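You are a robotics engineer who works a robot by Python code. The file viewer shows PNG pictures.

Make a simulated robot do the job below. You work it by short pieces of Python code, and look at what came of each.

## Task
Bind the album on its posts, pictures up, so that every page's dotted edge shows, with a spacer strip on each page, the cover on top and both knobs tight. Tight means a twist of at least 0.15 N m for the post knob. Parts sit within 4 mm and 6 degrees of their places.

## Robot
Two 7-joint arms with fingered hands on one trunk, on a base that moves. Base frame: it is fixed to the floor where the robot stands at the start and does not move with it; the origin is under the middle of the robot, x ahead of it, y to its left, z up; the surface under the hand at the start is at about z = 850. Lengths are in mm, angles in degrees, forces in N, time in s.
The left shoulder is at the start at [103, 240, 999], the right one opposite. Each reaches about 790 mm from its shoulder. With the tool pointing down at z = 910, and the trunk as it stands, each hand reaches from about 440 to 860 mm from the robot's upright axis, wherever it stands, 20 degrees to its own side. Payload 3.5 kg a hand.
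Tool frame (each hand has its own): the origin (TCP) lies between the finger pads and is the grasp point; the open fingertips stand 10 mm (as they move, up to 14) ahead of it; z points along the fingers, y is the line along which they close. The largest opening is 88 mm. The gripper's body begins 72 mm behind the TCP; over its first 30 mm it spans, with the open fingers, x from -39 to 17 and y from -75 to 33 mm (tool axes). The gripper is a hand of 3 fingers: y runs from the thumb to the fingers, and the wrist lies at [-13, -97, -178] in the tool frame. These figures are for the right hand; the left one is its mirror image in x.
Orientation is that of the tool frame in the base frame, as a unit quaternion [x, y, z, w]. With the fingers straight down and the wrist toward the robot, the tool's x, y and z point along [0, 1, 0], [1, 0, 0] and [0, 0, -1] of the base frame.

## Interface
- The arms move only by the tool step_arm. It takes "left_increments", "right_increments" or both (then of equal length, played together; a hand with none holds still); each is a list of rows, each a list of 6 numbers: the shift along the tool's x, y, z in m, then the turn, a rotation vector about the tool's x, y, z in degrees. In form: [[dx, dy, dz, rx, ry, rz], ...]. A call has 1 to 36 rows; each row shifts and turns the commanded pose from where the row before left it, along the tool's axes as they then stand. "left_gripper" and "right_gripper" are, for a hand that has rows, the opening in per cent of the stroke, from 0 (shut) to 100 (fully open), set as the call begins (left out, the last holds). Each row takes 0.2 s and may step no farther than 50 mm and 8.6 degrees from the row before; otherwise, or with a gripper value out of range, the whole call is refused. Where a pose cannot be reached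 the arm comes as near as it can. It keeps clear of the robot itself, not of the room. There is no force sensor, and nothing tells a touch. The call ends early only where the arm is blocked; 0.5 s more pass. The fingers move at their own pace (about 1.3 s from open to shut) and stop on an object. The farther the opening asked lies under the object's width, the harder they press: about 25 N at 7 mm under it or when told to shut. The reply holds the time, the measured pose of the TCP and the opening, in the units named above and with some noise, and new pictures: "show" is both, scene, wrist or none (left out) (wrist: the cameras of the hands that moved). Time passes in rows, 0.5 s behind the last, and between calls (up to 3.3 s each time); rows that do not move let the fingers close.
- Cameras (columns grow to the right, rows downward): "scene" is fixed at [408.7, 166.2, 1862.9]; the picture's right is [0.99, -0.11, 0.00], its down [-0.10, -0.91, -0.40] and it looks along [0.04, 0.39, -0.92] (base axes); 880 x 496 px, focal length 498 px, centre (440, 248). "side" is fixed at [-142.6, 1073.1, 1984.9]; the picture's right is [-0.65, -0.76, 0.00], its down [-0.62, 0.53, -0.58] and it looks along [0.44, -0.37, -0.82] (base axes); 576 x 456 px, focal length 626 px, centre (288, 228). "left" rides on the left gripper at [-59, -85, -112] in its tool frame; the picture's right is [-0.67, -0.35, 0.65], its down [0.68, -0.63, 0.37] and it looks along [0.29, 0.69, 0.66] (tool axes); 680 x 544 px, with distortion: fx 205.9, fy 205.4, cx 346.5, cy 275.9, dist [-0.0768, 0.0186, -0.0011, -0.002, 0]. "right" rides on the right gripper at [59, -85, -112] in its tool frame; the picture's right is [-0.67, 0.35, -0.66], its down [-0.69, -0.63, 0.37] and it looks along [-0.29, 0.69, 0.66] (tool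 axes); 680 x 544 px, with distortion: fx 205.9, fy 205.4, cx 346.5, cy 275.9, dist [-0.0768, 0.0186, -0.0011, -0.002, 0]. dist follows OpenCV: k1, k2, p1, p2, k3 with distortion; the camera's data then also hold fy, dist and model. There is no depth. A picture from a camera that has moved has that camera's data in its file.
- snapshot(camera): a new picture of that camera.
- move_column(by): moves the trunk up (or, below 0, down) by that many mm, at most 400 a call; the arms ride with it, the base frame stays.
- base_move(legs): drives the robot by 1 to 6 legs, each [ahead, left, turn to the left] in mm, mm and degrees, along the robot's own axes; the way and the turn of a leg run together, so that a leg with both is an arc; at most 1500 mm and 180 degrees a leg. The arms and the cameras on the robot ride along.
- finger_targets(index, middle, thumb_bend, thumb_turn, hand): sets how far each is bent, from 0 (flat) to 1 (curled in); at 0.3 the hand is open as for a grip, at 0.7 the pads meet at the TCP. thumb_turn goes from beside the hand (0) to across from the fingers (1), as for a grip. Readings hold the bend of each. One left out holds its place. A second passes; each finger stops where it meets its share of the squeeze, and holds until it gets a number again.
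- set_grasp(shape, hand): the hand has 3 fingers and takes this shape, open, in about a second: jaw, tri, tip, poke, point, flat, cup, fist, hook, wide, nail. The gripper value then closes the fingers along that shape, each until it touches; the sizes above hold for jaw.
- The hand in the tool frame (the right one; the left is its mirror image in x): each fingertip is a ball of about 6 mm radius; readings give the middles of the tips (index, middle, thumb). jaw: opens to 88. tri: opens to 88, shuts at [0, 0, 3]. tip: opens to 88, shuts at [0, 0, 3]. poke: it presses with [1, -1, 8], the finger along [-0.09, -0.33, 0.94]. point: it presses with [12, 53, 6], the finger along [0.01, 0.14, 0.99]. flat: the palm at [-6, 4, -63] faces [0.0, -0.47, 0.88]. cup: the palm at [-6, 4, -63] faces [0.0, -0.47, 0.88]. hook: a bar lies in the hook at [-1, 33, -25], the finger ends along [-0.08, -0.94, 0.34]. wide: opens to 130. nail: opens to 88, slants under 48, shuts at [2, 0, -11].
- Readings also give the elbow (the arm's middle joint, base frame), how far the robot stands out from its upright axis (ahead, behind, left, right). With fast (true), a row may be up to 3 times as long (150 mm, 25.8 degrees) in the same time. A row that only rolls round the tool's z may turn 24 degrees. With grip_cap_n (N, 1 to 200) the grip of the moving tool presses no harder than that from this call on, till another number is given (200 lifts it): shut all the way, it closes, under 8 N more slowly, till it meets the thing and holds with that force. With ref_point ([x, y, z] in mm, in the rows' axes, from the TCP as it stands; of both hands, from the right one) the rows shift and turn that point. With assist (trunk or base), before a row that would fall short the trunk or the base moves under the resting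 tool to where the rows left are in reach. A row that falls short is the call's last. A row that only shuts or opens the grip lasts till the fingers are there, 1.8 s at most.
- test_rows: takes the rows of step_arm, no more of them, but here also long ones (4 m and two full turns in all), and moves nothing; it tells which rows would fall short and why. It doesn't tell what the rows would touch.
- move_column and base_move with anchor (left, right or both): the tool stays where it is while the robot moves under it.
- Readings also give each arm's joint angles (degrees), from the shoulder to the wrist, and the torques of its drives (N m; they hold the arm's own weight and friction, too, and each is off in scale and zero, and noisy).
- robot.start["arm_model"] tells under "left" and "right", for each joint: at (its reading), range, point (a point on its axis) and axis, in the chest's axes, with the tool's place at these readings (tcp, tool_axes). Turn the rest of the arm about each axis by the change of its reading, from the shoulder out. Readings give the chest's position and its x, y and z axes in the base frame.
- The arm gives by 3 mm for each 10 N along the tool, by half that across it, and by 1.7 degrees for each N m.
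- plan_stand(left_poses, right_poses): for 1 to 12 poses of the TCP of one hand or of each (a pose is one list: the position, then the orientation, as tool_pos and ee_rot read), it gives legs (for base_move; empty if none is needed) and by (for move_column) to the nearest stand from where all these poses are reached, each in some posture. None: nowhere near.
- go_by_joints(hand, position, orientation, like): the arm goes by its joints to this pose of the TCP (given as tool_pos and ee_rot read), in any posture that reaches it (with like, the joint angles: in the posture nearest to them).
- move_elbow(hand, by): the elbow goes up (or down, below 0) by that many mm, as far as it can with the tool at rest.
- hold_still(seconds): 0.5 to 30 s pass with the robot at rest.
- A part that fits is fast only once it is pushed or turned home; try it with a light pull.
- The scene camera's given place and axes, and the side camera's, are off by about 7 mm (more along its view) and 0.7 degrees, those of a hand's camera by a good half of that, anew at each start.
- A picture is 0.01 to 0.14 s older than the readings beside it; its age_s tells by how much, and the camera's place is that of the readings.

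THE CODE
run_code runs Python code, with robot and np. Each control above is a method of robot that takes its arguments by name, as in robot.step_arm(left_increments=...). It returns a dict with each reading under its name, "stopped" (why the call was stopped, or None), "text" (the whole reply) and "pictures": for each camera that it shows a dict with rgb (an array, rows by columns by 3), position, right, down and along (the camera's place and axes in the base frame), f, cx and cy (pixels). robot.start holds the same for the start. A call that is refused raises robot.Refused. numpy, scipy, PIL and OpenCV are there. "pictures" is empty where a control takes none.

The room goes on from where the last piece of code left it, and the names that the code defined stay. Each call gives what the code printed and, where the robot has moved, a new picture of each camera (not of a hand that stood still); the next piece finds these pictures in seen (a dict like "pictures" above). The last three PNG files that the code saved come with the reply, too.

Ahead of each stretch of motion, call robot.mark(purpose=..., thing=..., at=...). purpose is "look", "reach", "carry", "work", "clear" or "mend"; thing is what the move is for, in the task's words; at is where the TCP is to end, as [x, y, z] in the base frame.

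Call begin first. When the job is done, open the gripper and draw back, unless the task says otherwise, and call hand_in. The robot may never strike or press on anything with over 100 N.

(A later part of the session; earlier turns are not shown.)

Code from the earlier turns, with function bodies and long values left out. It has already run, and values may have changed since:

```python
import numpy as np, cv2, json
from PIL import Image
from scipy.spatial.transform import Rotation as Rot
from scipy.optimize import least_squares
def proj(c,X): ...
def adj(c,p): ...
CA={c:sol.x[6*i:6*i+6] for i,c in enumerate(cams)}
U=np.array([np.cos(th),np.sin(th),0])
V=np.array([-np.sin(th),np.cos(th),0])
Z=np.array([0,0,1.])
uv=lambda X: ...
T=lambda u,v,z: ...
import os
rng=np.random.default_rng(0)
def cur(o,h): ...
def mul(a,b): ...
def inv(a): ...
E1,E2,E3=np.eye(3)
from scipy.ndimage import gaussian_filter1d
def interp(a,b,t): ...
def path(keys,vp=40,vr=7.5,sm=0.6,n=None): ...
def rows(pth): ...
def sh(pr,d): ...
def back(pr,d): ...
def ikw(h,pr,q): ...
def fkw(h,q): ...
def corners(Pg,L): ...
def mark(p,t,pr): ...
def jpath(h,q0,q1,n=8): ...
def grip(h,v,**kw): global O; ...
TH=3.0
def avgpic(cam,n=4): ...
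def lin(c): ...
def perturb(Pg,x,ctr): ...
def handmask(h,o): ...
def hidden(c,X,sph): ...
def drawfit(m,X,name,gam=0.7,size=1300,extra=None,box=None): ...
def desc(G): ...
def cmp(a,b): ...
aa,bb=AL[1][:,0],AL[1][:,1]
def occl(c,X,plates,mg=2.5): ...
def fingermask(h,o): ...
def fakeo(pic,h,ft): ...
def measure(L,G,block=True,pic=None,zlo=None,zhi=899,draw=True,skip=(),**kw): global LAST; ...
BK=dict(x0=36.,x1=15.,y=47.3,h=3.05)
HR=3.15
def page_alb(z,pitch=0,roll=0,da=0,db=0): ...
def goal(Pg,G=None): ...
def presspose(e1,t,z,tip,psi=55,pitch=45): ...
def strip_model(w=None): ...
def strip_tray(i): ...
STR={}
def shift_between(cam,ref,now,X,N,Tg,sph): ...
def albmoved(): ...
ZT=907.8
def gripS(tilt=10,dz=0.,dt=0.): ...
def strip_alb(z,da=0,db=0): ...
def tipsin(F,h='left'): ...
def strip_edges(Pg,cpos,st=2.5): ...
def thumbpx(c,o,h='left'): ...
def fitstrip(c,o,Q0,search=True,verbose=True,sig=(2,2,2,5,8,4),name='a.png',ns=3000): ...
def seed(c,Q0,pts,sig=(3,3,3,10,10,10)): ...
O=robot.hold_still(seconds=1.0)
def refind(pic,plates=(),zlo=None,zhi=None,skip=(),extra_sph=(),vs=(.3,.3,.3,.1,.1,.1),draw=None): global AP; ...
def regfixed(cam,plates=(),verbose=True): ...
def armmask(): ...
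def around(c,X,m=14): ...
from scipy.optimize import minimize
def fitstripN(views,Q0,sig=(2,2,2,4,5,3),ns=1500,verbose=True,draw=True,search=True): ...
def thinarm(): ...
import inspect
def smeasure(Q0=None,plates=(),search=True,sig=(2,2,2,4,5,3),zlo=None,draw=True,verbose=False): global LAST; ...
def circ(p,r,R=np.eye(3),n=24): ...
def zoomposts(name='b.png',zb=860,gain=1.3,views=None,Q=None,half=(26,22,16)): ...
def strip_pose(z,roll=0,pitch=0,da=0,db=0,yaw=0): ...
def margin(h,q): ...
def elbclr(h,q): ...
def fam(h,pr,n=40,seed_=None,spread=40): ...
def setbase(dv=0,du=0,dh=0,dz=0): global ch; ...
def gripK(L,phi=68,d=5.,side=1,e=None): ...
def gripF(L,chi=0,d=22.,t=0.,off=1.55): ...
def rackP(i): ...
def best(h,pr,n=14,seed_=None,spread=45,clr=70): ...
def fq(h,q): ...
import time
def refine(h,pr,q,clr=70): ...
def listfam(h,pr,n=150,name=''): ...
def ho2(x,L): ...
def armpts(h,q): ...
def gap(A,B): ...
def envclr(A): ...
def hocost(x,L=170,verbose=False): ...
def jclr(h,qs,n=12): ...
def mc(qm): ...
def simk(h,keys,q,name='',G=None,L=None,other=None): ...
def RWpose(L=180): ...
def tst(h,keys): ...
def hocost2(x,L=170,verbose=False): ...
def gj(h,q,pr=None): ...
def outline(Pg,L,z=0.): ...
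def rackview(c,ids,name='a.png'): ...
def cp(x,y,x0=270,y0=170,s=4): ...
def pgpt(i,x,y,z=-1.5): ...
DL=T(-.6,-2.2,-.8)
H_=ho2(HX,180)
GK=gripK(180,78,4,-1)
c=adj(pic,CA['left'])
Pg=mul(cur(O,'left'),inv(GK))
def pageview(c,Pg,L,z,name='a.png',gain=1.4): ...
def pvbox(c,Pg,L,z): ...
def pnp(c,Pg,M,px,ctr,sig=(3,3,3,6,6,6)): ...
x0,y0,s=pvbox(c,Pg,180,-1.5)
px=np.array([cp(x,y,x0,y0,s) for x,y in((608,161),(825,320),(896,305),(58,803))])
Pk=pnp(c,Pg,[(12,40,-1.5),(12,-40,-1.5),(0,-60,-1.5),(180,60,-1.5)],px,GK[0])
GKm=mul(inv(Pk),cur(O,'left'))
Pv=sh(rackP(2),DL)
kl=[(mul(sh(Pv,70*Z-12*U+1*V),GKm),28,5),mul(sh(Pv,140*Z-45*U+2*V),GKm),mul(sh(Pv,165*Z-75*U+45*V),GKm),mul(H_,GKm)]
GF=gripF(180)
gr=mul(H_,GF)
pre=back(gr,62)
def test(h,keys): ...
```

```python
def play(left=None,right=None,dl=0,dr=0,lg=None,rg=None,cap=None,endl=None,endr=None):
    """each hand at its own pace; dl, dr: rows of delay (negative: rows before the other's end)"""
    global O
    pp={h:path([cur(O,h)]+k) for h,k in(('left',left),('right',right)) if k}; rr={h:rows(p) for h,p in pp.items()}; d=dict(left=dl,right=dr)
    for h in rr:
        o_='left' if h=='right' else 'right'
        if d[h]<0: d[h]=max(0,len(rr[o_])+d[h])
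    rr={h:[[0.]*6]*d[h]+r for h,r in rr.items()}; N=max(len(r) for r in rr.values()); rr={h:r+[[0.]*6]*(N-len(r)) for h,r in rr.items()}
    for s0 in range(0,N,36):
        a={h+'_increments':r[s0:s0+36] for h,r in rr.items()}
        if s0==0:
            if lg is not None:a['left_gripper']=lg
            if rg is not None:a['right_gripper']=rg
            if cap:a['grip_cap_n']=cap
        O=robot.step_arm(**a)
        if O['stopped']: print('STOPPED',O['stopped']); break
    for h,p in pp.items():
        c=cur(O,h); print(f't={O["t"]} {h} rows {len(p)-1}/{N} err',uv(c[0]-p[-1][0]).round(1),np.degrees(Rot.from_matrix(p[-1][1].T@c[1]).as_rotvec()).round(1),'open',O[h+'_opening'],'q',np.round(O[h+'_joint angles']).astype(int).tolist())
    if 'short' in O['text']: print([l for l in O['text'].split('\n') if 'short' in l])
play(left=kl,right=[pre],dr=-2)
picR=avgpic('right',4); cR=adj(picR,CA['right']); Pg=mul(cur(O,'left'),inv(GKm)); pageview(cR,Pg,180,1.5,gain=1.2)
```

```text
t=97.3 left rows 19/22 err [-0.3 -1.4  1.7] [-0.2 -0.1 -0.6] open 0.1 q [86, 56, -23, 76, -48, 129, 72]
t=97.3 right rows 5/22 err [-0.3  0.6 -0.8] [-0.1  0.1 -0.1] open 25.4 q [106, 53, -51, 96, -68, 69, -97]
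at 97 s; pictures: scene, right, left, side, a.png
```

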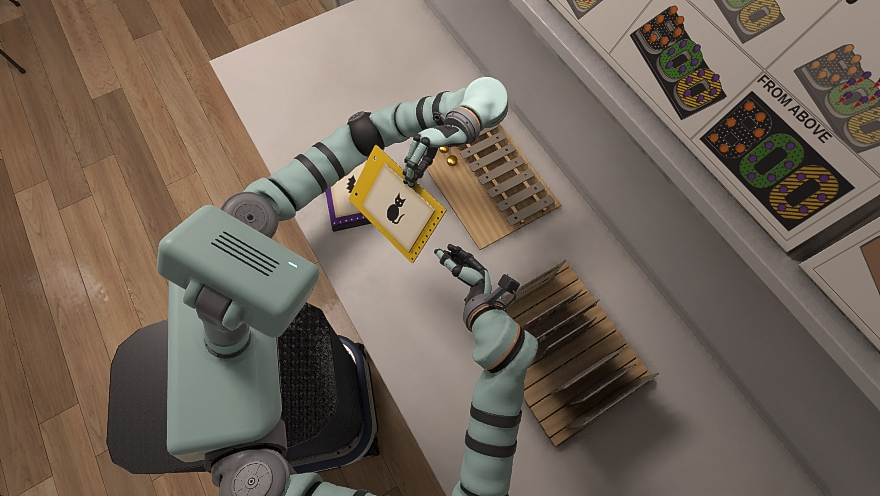

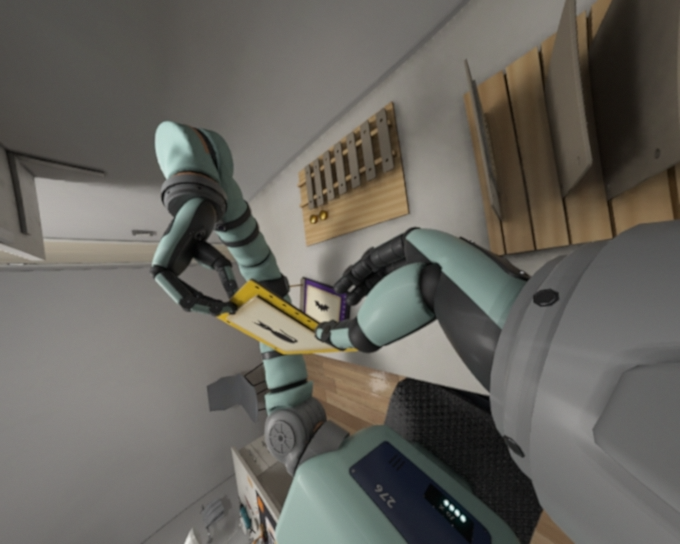

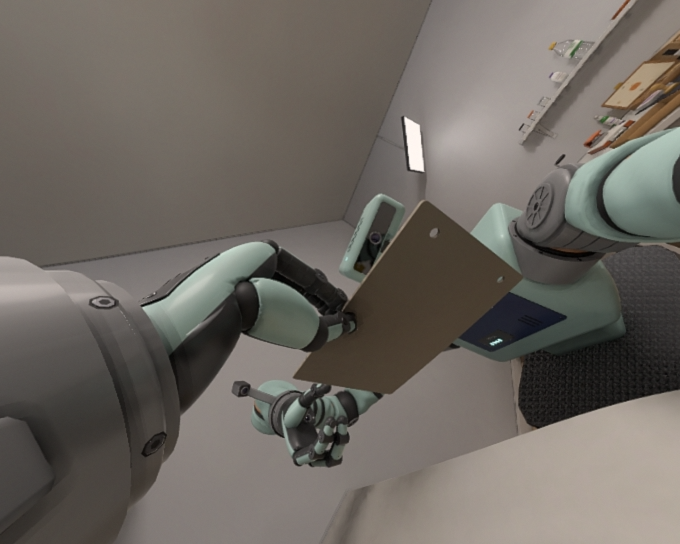

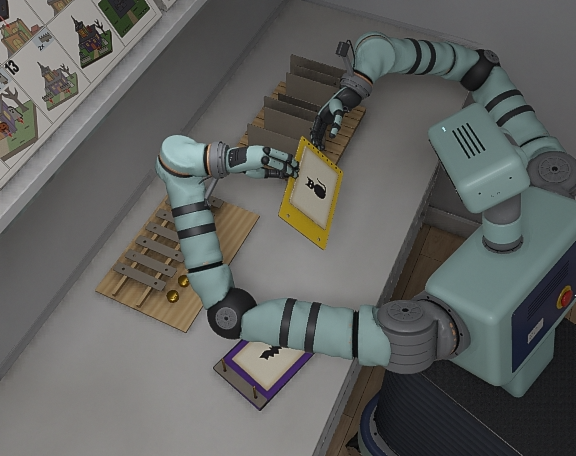

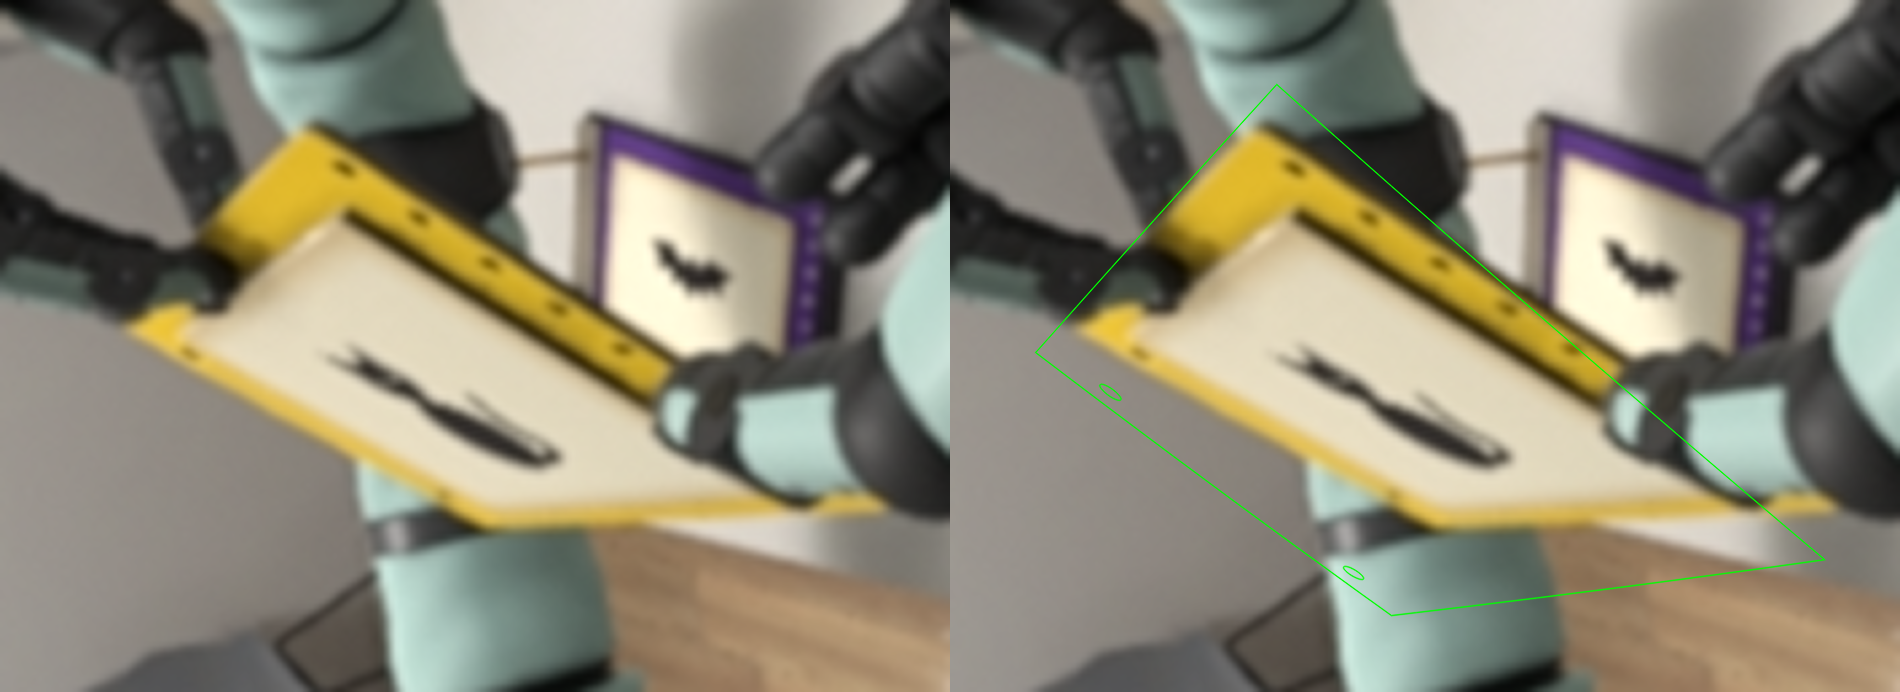

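```python
def page_edges(Pg,L,cpos,block=True,far=False,st=4.):
    cp_=Pg[1].T@(np.array(cpos)-Pg[0]); f=np.sign(cp_[2]); M=[];N=[];tag=[]
    def rect(x0,x1,w,zt,zb,t0,m):
        for k,(a,b,nv) in enumerate((((x0+m,w),(x1-m,w),(0,1)),((x0+m,-w),(x1-m,-w),(0,-1)),((x0,-w+m),(x0,w-m),(-1,0)),((x1,-w+m),(x1,w-m),(1,0)))):
            a=np.array(a,float);b=np.array(b,float);nv3=np.r_[nv,0.]; side=(cp_-np.r_[a,0])@nv3>0
            for t in np.linspace(0,1,int(np.linalg.norm(b-a)/st)+1):
                p=a+(b-a)*t
                if not(far and side and t0==0): M.append(np.r_[p,zt]);N.append(nv3);tag.append(t0+k)
                if side and t0==0: M.append(np.r_[p,zb]);N.append(nv3);tag.append(6+k)
    rect(0,L,60,f*TH/2,-f*TH/2,0,5)
    for j,hy in enumerate((40,-40)):
        for a in np.linspace(0,2*np.pi,14,endpoint=False): M.append([12+HR*np.cos(a),hy+HR*np.sin(a),f*TH/2]);N.append([-np.cos(a),-np.sin(a),0]);tag.append(4+j)
    if block and f>0: rect(BK['x0'],L-BK['x1'],BK['y'],TH/2+BK['h'],TH/2,10,3)
    M,N,tag=np.array(M),np.array(N),np.array(tag)
    if block and f>0:
        t=(TH/2+BK['h']-M[:,2])/(cp_[2]-M[:,2]); q=M+(cp_-M)*t[:,None]; k=(tag>=10)|~((q[:,0]>BK['x0']-3)&(q[:,0]<L-BK['x1']+3)&(np.abs(q[:,1])<BK['y']+3)); M,N,tag=M[k],N[k],tag[k]
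    return M,N,tag
def cedges(c,X,N,Tg,rng_,thr):
    p=proj(c,X); t=proj(c,X+0.3*Tg)-p; t/=np.linalg.norm(t,axis=1)[:,None]; n=np.c_[-t[:,1],t[:,0]]; n*=np.sign(((proj(c,X+0.3*N)-p)*n).sum(1))[:,None]
    s=np.arange(-rng_-2,rng_+2.01,0.125); I=lin(c); Q=p[:,None]+s[None,:,None]*n[:,None]
    pr=sum(cv2.remap(I,(Q[...,0]+k*t[:,None,0]).astype(np.float32),(Q[...,1]+k*t[:,None,1]).astype(np.float32),cv2.INTER_CUBIC) for k in (-.5,0,.5))/3
    gr=np.sqrt((gaussian_filter1d(pr,2.5,axis=1,order=1,mode='nearest')**2).mean(-1))*8; off=np.full(len(p),np.nan)
    for i,g_ in enumerate(gr):
        k=np.where((g_[1:-1]>g_[:-2])&(g_[1:-1]>=g_[2:])&(np.abs(s[1:-1])<=rng_)&(g_[1:-1]>thr))[0]+1
        if len(k): k=k[np.argmax(g_[k])]; off[i]=s[k]+0.125*(g_[k-1]-g_[k+1])/(2*(g_[k-1]-2*g_[k]+g_[k+1]))
    ok=np.isfinite(off)&(p[:,0]>4)&(p[:,0]<I.shape[1]-5)&(p[:,1]>4)&(p[:,1]<I.shape[0]-5)
    return p+np.nan_to_num(off)[:,None]*n,n,ok
def fitN(views,P0,L,ctr,block=True,sig=(2,2,2,6,6,4),ns=1200,search=True,draw='a.png',verbose=True,size=700):
    """mid-plane pose of a page; views: (camera, spheres, weight[, plates that hide])"""
    ctr=np.array(ctr,float); sig=np.array(sig,float)
    def prep(P_):
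        Vs=[]
        for v in views:
            c=v[0]; M,N,tag=page_edges(P_,L,c['position'],block,'dist' not in c); G=np.log(lin(c)+12); X=P_[0]+M@P_[1].T; vis=~hidden(c,X,v[1])
            if len(v)>3: vis&=~occl(c,X,v[3],1.)
            d=dict(c=c,w=v[2],M=M[vis],N=N[vis],tag=tag[vis],Tg=np.cross(E3,N[vis]))
            for nm,s_ in(('f',.6),('c',2. if 'dist' in c else 1.3)):
                B_=cv2.GaussianBlur(G,(0,0),s_); d[nm]=(cv2.Sobel(B_,cv2.CV_32F,1,0)/8,cv2.Sobel(B_,cv2.CV_32F,0,1)/8,(0.06 if 'dist' in c else .15)*(1 if nm=='f' else .6))
            if vis.sum()>5: Vs.append(d)
        return Vs
    Vs=prep(P0)
    def score(x,lv):
        Q=perturb(P0,x,ctr); s_=-0.5*((x/sig)**2).sum()
        for v in Vs:
            c=v['c'];X=Q[0]+v['M']@Q[1].T; p=proj(c,X); t=proj(c,X+.3*v['Tg']@Q[1].T)-p; t/=np.linalg.norm(t,axis=1)[:,None]; pf=p.astype(np.float32); gx,gy,k=v[lv]
            a=cv2.remap(gx,pf[None,:,0],pf[None,:,1],cv2.INTER_LINEAR)[0];b=cv2.remap(gy,pf[None,:,0],pf[None,:,1],cv2.INTER_LINEAR)[0]
            s=np.clip(np.linalg.norm(-a*t[:,1:]+b*t[:,:1],axis=1)-1.5*np.linalg.norm(a*t[:,:1]+b*t[:,1:],axis=1),0,None); s_+=(s/(s+k)).sum()
        return s_
    nm=lambda x,lv,st:minimize(lambda y:-score(y*sig,lv),x/sig,method='Nelder-Mead',options=dict(initial_simplex=x/sig+np.r_[np.zeros((1,6)),np.eye(6)*st],maxfev=400,xatol=.01,fatol=.05))
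    x=np.zeros(6)
    if search:
        xs=np.r_[np.zeros((1,6)),rng.normal(size=(ns,6))*sig*0.8]; sc_=np.array([score(x,'c') for x in xs]); top=[]
        for j in np.argsort(-sc_)[:5]: r=nm(nm(xs[j],'c',.35).x*sig,'f',.12); top.append((r.fun,r.x*sig))
        top.sort(key=lambda a:a[0]); x=top[0][1]
        if verbose: print('  search',[round(-float(t[0])) for t in top],x.round(1))
        Vs=prep(perturb(P0,x,ctr))
    for r_ in (1.5,1.1,0.9):
        Q=perturb(P0,x,ctr)
        for v in Vs: v['e'],v['n'],v['ok']=cedges(v['c'],Q[0]+v['M']@Q[1].T,v['N']@Q[1].T,v['Tg']@Q[1].T,r_,1.5 if 'dist' in v['c'] else 4)
        def rs(y):
            Q=perturb(P0,y[:6],ctr); out=[y[:6]/sig]
            for j,v in enumerate(Vs):
                b=y[6+3*j:9+3*j]; hole=(v['tag']==4)|(v['tag']==5)
                out+=[((((proj(v['c'],Q[0]+v['M']@Q[1].T)-v['e'])*v['n']).sum(1)+np.where(hole,b[1],np.where(v['tag']>=10,b[2],b[0])))*v['w']*np.where(v['tag']>=10,.5,1))[v['ok']]/.3,b/.15]
            return np.concatenate(out)
        x=least_squares(rs,np.r_[x,np.zeros(3*len(Vs))],loss='cauchy',f_scale=1.5).x[:6]
    Q=perturb(P0,x,ctr); ims=[]
    for v in Vs:
        X=Q[0]+v['M']@Q[1].T; r=((proj(v['c'],X)-v['e'])*v['n']).sum(1); ok,tag=v['ok'],v['tag']
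        if verbose: print('  page',' '.join(f'{t}:{(ok&(tag==t)).sum()}/{np.median(r[ok&(tag==t)]):+.2f}' for t in np.unique(tag) if (ok&(tag==t)).any()))
        if draw: drawfit((v['c'],v['e'],v['n'],ok),X,'t.png',gam=0.7,size=size); im=np.array(Image.open('t.png')); ims.append(np.pad(im,((0,size+2-im.shape[0]),(0,4),(0,0))))
    if draw: os.remove('t.png'); Image.fromarray(np.concatenate(ims,1)).save(draw)
    return Q
def hoview(L,G,block=True):
    cL=adj(avgpic('left',3),CA['left']); cR=adj(avgpic('right',3),CA['right']); tp=cur(O,'left')
    Pk=fitN([(cL,handmask('left',O),1.)],mul(tp,inv(G)),L,G[0],block,sig=(2,2,1.5,8,8,5),draw=None); Gn=mul(inv(Pk),tp); print(' in left',desc(Gn))
    Pr=fitN([(cR,handmask('right',O)+fingermask('left',O),1.)],Pk,L,(L-20,0,0),block,sig=(2.5,2.5,2.5,1,1,1)); print(' right cam vs left',cmp(Pk,Pr))
    return Gn,Pk,Pr
t0=time.time(); GKm,Pk,Pr=hoview(180,GKm); print(time.time()-t0); print(cmp(H_,Pr))
```

```text
Traceback (most recent call last):
  File "code109", line 76, in hoview
    Pk=fitN([(cL,handmask('left',O),1.)],mul(tp,inv(G)),L,G[0],block,sig=(2,2,1.5,8,8,5),draw=None); Gn=mul(inv(Pk),tp); print(' in left',desc(Gn))
  File "code109", line 52, in fitN
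    xs=np.r_[np.zeros((1,6)),rng.normal(size=(ns,6))*sig*0.8]; sc_=np.array([score(x,'c') for x in xs]); top=[]
                                                                             ~~~~~^^^^^^^
  File "code109", line 45, in score
    c=v['c'];X=Q[0]+v['M']@Q[1].T; p=proj(c,X); t=proj(c,X+.3*v['Tg']@Q[1].T)-p; t/=np.linalg.norm(t,axis=1)[:,None]; pf=p.astype(np.float32); gx,gy,k=v[lv]
                                     ~~~~^^^^^
  File "code3", line 17, in proj
    X=np.atleast_2d(np.array(X,float)); q=(X-np.array(c['position']))@camR(c)
                                                      ~^^^^^^^^^^^^
TypeError: tuple indices must be integers or slices, not str
at 97 s; pictures: none, as the robot has not moved
```

```python
src=inspect.getsource(fitN).replace("('c',2. if","('k',2. if").replace("score(x,'c')","score(x,'k')").replace("nm(xs[j],'c',.35)","nm(xs[j],'k',.35)"); FITN_SRC=src; exec(src)
t0=time.time(); GKm,Pk,Pr=hoview(180,GKm); print(time.time()-t0); print(cmp(H_,Pr))
```

```text
search [138, 138, 138, 132, 128] [ 2.4 -2.   0.8  8.9 -4.8 -0.3]
  page 0:27/+0.02 1:43/+0.06 2:28/+0.10 3:28/-0.00 4:13/+0.11 5:13/+0.05 6:21/+0.26
 in left pos [93.8 55.3 -0.4] z_tool [ 0.21 -0.94  0.26] y_tool [-0.01  0.26  0.97]
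  search [151, 150, 150, 149, 148] [-1.6  0.9 -0.2  1.3 -0.1  1. ]
  page 0:4/-0.21 2:1/-0.38 3:9/+0.34 4:14/-0.37 5:14/-0.29 6:8/+0.08 9:5/-0.45 10:1/+0.84 11:24/-0.38 12:15/-0.77 13:6/-0.62
 right cam vs left (array([-10.06,  -2.86,  -4.37]), array([ 0.28, -0.56,  0.91]))
5.208408832550049
(array([ -6.  ,  -0.02, -20.55]), array([ 8.33, -5.47,  0.29]))
at 97 s; pictures: a.png
```

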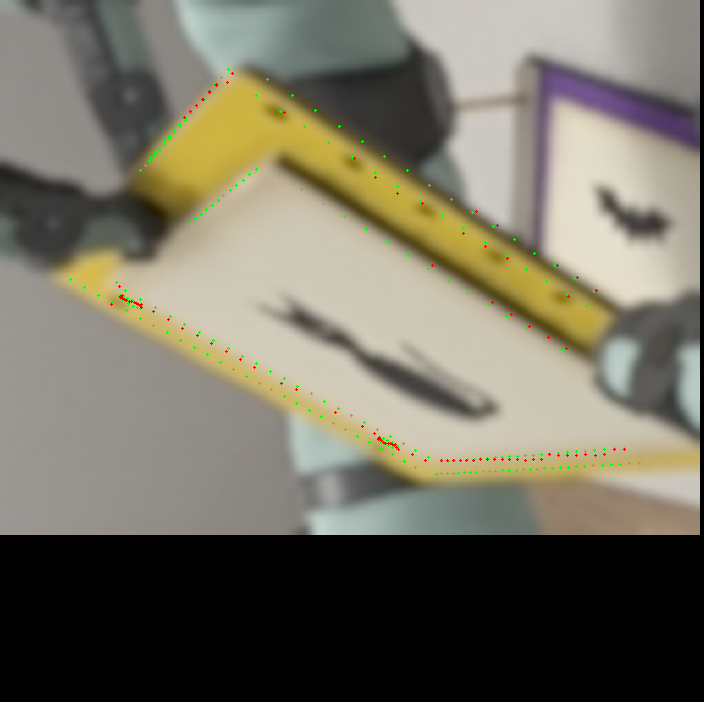

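```python
cR=adj(avgpic('right',4),CA['right']); pageview(cR,Pk,180,1.5,'b.png',gain=1.1)
Pr=fitN([(cR,handmask('right',O)+fingermask('left',O),1.)],Pk,180,(160,0,0),True,sig=(2.5,2.5,2.5,.7,.7,.7),search=False,size=1000); print(cmp(Pk,Pr))
```

```text
page 0:14/-0.72 1:24/-0.69 2:25/-0.50 3:15/-0.66 4:12/+0.28 5:7/+0.77 6:16/-0.30 9:11/+0.34 10:11/-0.70 11:24/+0.29 12:22/+0.10 13:15/-0.13
(array([-7.69, -0.55, -2.18]), array([-0.05,  0.06,  0.  ]))
at 97 s; pictures: b.png, a.png
```

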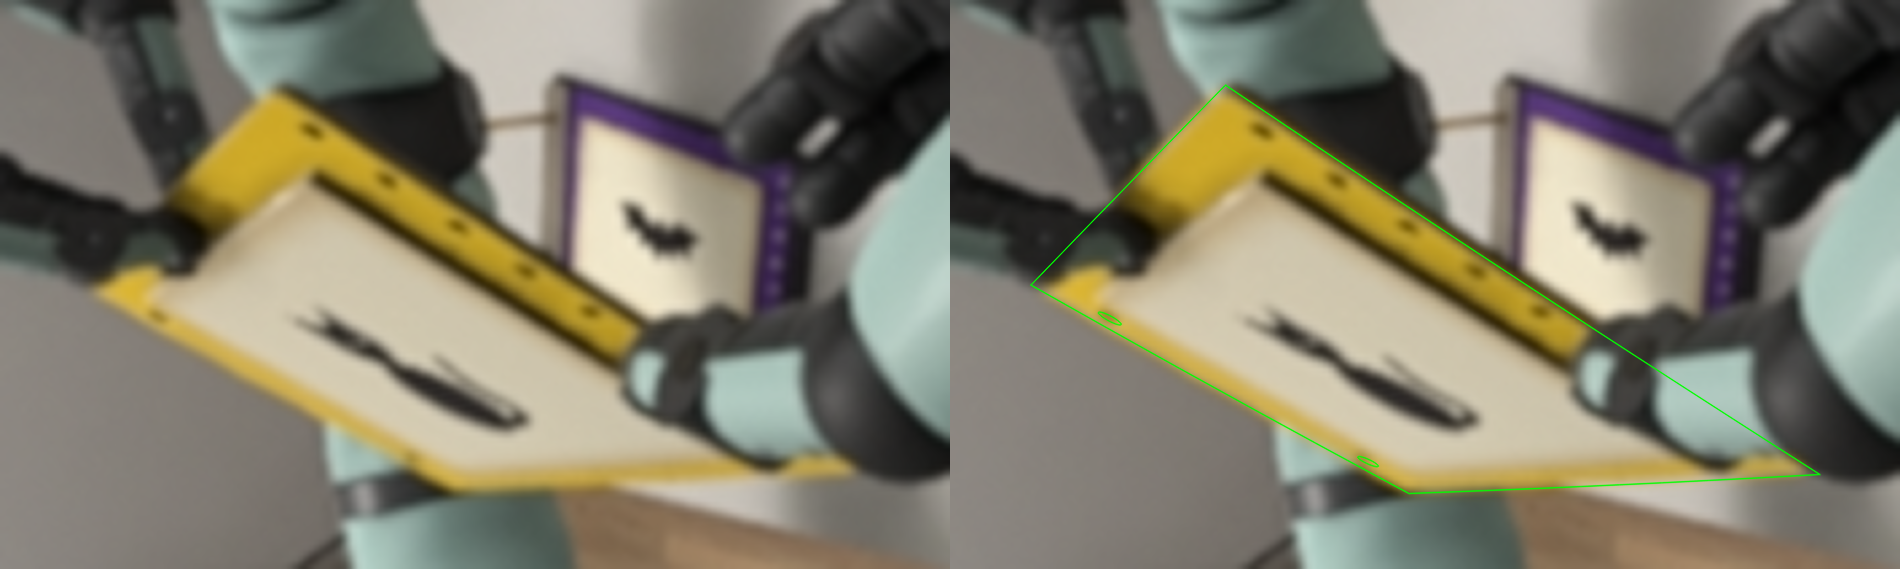

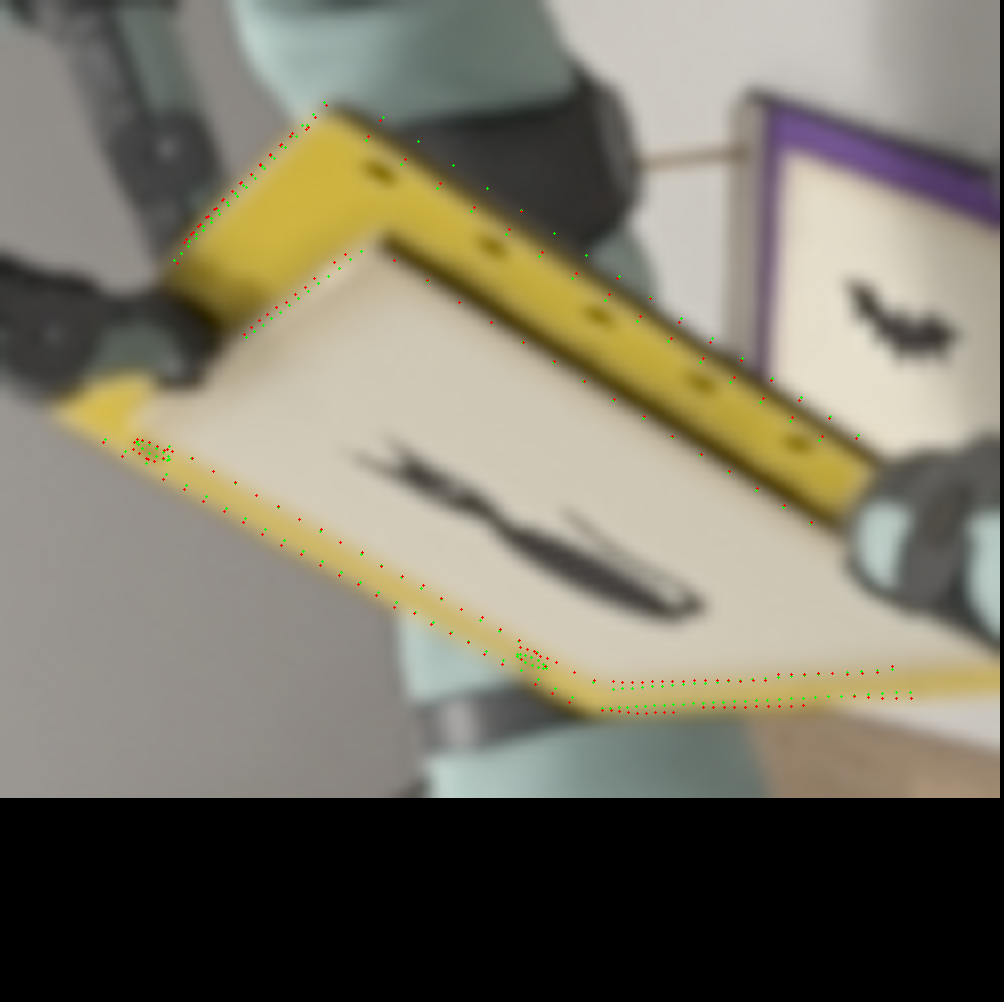

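```python
gr=mul(Pk,GF); mark('reach','page (second longest)',gr)
play(right=[back(gr,42),(gr,18,5)])
print(tipsin(Pk,'right'))
grip('right',0); print(O['left_fingertips'],tipsin(Pk,'right'))
```

```text
t=98.8 right rows 5/5 err [1.3 0.4 0. ] [ 0.1 -0.   0.1] open 25.4 q [110, 51, -54, 105, -78, 55, -80]
[[155.1, 5.8, -18.6], [155.1, -8.3, -18.7], [155.3, 0.6, 21.4]]
t=100.3 None [ 594.51  296.75 1104.8 ] open 0.1 [[5.1, 6.1, 3.6], [-9.2, 6.9, 3.3], [0.1, -6.3, 2.6]] [0.7, 0.69, 0.7, 1.0]
[[-4.7, 3.2, 3.1], [8.3, 4.7, 2.9], [0.7, -4.7, 2.2]] [[154.3, 6.6, -5.4], [154.6, -7.7, -6.1], [155.3, 1.6, 7.0]]
at 100 s; pictures: scene, right, side
```

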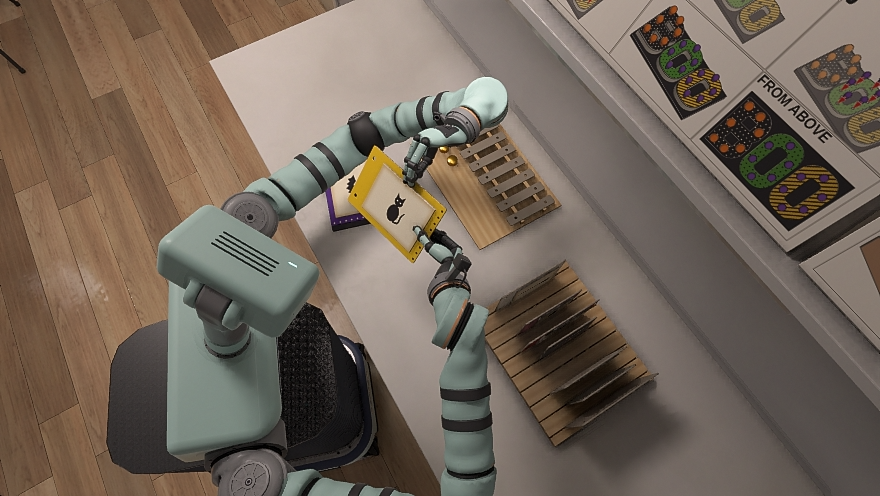

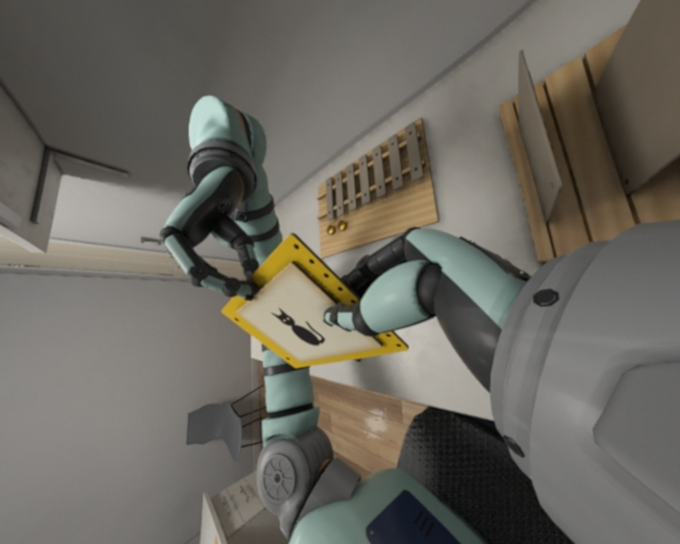

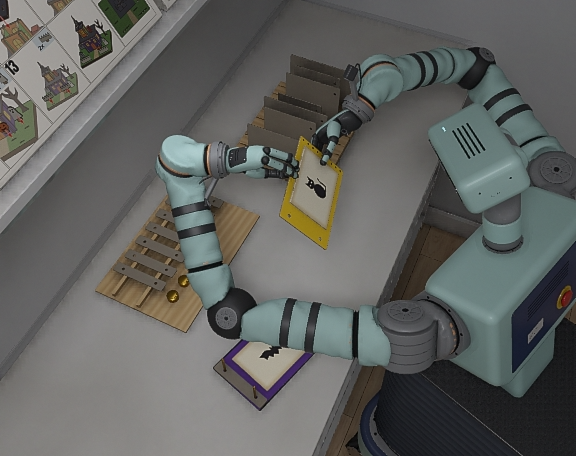

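```python
def pagepts(Pg,L): return np.array([np.r_[Pg[0]+Pg[1]@np.array([x,y,0]),3] for x in np.linspace(0,L,7) for y in np.linspace(-60,60,5)])
Bp=np.r_[armpts('right',np.array(O['right_joint angles'])),pagepts(Pk,180)]
GS=gripS(2.5,-0.4); a=cur(O,'left'); gs=mul(STR[8],GS); off=sh(a,45*Pk[1][:,1])
q=simk('left',[off],np.array(O['left_joint angles']),'off')
ks=[sh(interp(off,sh(gs,150*Z),.5),25*U),sh(gs,100*Z),sh(gs,24*Z)]
q=simk('left',ks,q,'s8',other=Bp); q=simk('left',[gs],q,'s8',other=Bp)
LW=mul(strip_pose(915,da=-72,db=80),GS); print(uv(LW[0]))
q=simk('left',[sh(gs,60*Z),sh(LW,30*Z),LW],q,'watch',other=Bp); Aw=armpts('left',q); print(uv(fkw('left',q)[1][3]))
GFs=mul((GF[0],np.eye(3)),mul((np.zeros(3),Rot.from_euler('y',9,degrees=True).as_matrix()),(np.zeros(3),GF[1]))); print(desc(GFs))
hv=mul(page_alb(ZT+22,9),GFs); qr=simk('right',[sh(hv,70*Z+25*aa),hv],np.array(O['right_joint angles']),'hover',GFs,180,Aw)
q=simk('left',[mul(strip_pose(ZT+25,da=-20,db=20),GS),mul(strip_pose(ZT+5),GS),mul(strip_pose(870),GS)],q,'album')
test('left',[off]+ks+[gs,sh(gs,60*Z),sh(LW,30*Z),LW,mul(strip_pose(ZT+5),GS),mul(strip_pose(870),GS)])
```

```text
l off        rows 3 [96, 54, -26, 59, -59, 145, 64] minmargin 19 err 0.2 env 92 dq 8
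l s8         rows 16 [112, 35, -95, 5, -69, 107, 68] minmargin 3 err 19.0 env 108 dq 31 gap -37
l s8         rows 2 [110, 34, -95, 5, -66, 105, 68] minmargin 3 err 20.4 env 111 dq 1 gap -15
[689.52 707.65 919.01]
l watch      rows 15 [143, 120, -124, 80, -87, 122, 39] minmargin 3 err 121.0 env 114 dq 74 gap -23
[ 436.96  796.24 1073.23]
pos [158.    0.    1.6] z_tool [-0.99  0.    0.16] y_tool [-0.16  0.   -0.99]
r hover      rows 11 [122, 14, -76, 102, -119, 43, 25] minmargin 33 err 0.0 env 123 dq 15 gap 46
l album      rows 6 [146, 142, -120, 111, -94, 117, 56] minmargin 5 err 0.0 env 109 dq 9
left left hand would fall short: row 8 (row 8: joint 6 at its end (1 is at the shoulder); short by 14.0 mm and 3.0 degrees; another posture of the arm reaches the last pose; with assist the robot looks for a place from which the rows are in reach)
at 100 s; pictures: scene, side
```

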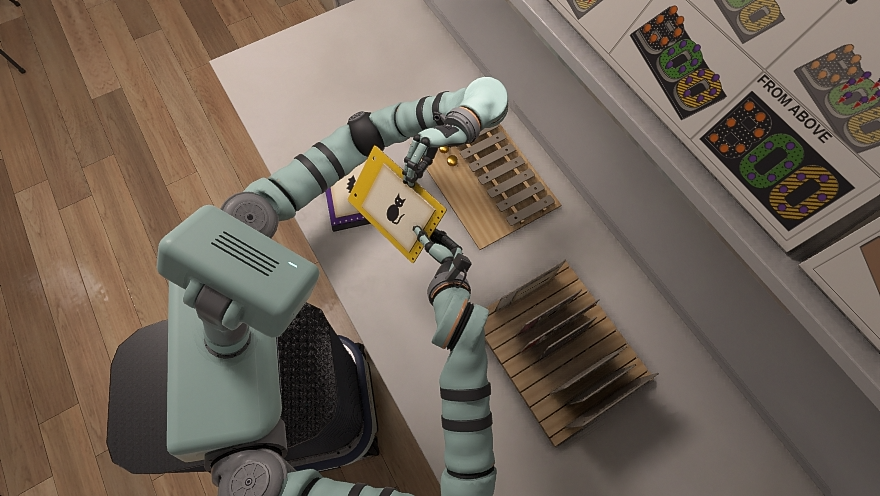

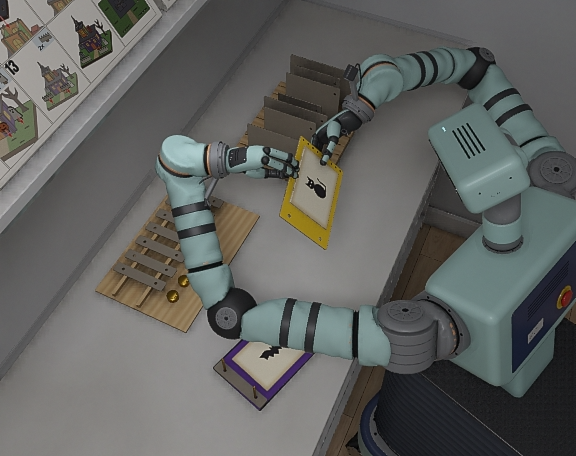

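```python
def sim2(kl,kr,dl=0,dr=0,G=None,L=None,ql=None,qr=None):
    ql=np.array(O['left_joint angles']) if ql is None else ql; qr=np.array(O['right_joint angles']) if qr is None else qr
    pl_=path([fkw('left',ql)[0]]+kl); pr_=path([fkw('right',qr)[0]]+kr); pl_=[pl_[0]]*dl+pl_; pr_=[pr_[0]]*dr+pr_; N=max(len(pl_),len(pr_)); out=[]
    for k in range(N):
        a=pl_[min(k,len(pl_)-1)];b=pr_[min(k,len(pr_)-1)]; ql,e1=ikw('left',a,ql); qr,e2=ikw('right',b,qr); A=armpts('left',ql);B=armpts('right',qr)
        if G is not None: B=np.r_[B,pagepts(mul(b,inv(G)),L)]
        out.append((round(gap(A,B)),round(max(e1,e2)),round(margin('left',ql).min()),round(margin('right',qr).min()),round(ql[3])))
    print('gap',[o[0] for o in out]); print('err',max(o[1] for o in out),'margins',min(o[2] for o in out),min(o[3] for o in out),'J4min',min(o[4] for o in out),fq('left',ql),fq('right',qr)); return ql,qr
def tostrip(s,Pk,q0=None):
    a=cur(O,'left'); gs=mul(STR[s],GS); off=sh(a,26*Pk[1][:,1]); q0,_=ikw('left',off,O['left_joint angles'])
    hi=sh(gs,75*Z-18*U); q1,e=ikw('left',hi,[92,50,-45,55,-100,100,80.]); ks=jpath('left',q0,q1,5)
    return [(off,20,6)]+[sh(k,max(0,965-k[0][2])*Z) for k in ks]+[hi,(sh(gs,22*Z),25,6)],gs
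ks,gs=tostrip(8,Pk); print([uv(k[0] if len(k)==2 else k[0][0]).round().tolist() for k in ks])
RC=(T(535,215,1050),interp(cur(O,'right'),hv,.35)[1])
ql,qr=sim2(ks,[RC],0,1,GF,180); test('left',ks+[gs]); test('right',[RC,sh(hv,70*Z+25*aa),hv])
ql,e=ikw('left',gs,ql); print(fq('left',ql),e)
ql,qr=sim2([sh(gs,60*Z-10*U),sh(LW,30*Z),LW],[RC],0,0,GF,180,ql,qr)
ql,qr=sim2([LW],[sh(hv,60*Z+25*aa),hv],0,0,GFs,180,ql,qr)
```

```text
[[636.0, 374.0, 1158.0], [665.0, 327.0, 1116.0], [704.0, 296.0, 1068.0], [751.0, 283.0, 1021.0], [804.0, 288.0, 979.0], [858.0, 310.0, 947.0], [876.0, 310.0, 894.0]]
gap [-6, -9, 18, 45, 65, 78, 86, 100, 114, 113, 112, 111, 110, 110, 109, 107, 105, 103, 101]
err 0 margins 27 20 J4min 47 [99, 52, -54, 47, -100, 94, 95] m45 [98, 70, -50, 124, -73, 54, -67] m20
left every row is in reach
right right hand would fall short: row 13, 14 (row 13: the arm would meet the other arm; short by 21.0 mm and 0.0 degrees; another posture of the arm reaches the last pose; with assist the robot looks for a place from which the rows are in reach)
[96, 51, -54, 48, -100, 92, 95] m46 0.008312783236705817
gap [103, 104, 107, 118, 128, 137, 146, 147, 148, 149, 150, 151, 151, 152, 153, 153]
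err 0 margins 27 20 J4min 48 [60, 120, -58, 80, -62, 111, 35] m27 [98, 70, -50, 124, -73, 54, -67] m20
gap [162, 152, 134, 121, 116, 106, 102, 97, 72, 51, 46, 45]
err 0 margins 27 19 J4min 80 [60, 120, -58, 80, -62, 111, 35] m27 [121, 13, -75, 102, -120, 44, 24] m36
at 100 s; pictures: scene, side
```

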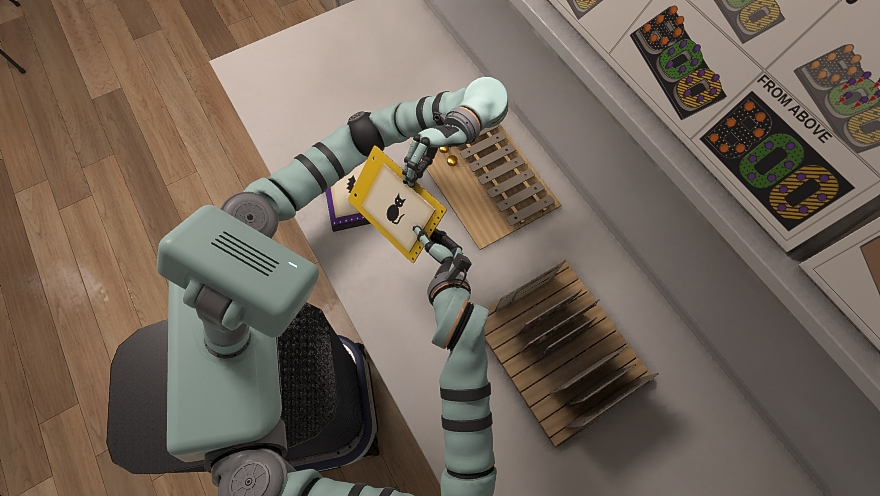

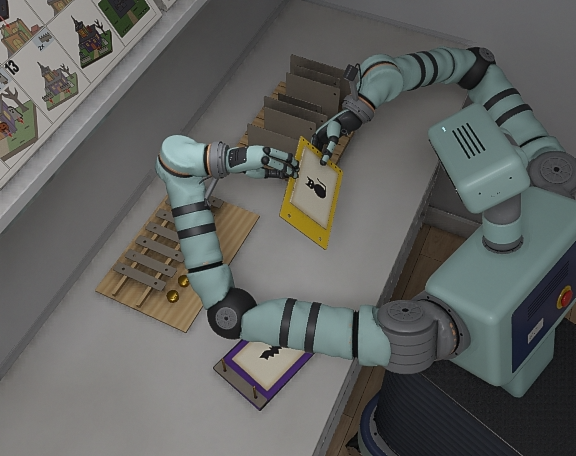

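```python
mark('reach','spacer strip',gs)
grip('left',32); play(left=ks,right=[(RC,28,5)],dr=1)
print(O['right_fingertips'],O['left_fingertips'])
pic=avgpic('left',4); c=adj(pic,CA['left']); Qs=fitstrip(c,O,STR[8],sig=(2,2,1.5,1,1,1.5)); print(cmp(STR[8],Qs))
cR=adj(avgpic('right',4),CA['right']); pageview(cR,mul(cur(O,'right'),inv(GFs)),180,1.5,'b.png',gain=1.1)
```

```text
t=101.6 None [ 618.89  369.13 1139.3 ] open 28.6 [[-5.3, 20.3, 3.7], [9.0, 19.8, 2.6], [0.2, -20.9, 2.1]] [0.58, 0.57, 0.58, 1.0]
t=106.3 left rows 18/18 err [-0.6  0.8 -0.5] [-0.1  0.2 -0.1] open 30.1 q [98, 53, -55, 50, -98, 93, 97]
t=106.3 right rows 6/18 err [-0.7 -0.5  2.2] [-0.2 -0.1  0.1] open 0.0 q [98, 71, -51, 125, -72, 53, -66]
[[6.8, 6.1, 3.2], [-8.7, 5.5, 2.6], [1.0, -5.7, 2.3]] [[-5.3, 20.3, 3.7], [9.0, 19.8, 2.6], [0.2, -20.9, 2.1]]
  search [np.float64(85.8), np.float64(85.7), np.float64(85.6), np.float64(85.3), np.float64(85.3)] [ 1.1   0.61 -0.46 -0.57  0.4  -0.72]
  strip 1:10/-0.17 2:25/+0.02 3:29/+0.00 5:20/+0.14 7:10/+0.16 8:25/+0.00 sd [0.4  0.1  0.62 0.59 0.47 0.36]
(array([-0.49,  0.44,  0.69]), array([0.08, 0.16, 0.3 ]))
at 106 s; pictures: scene, right, left, side, a.png, b.png
```

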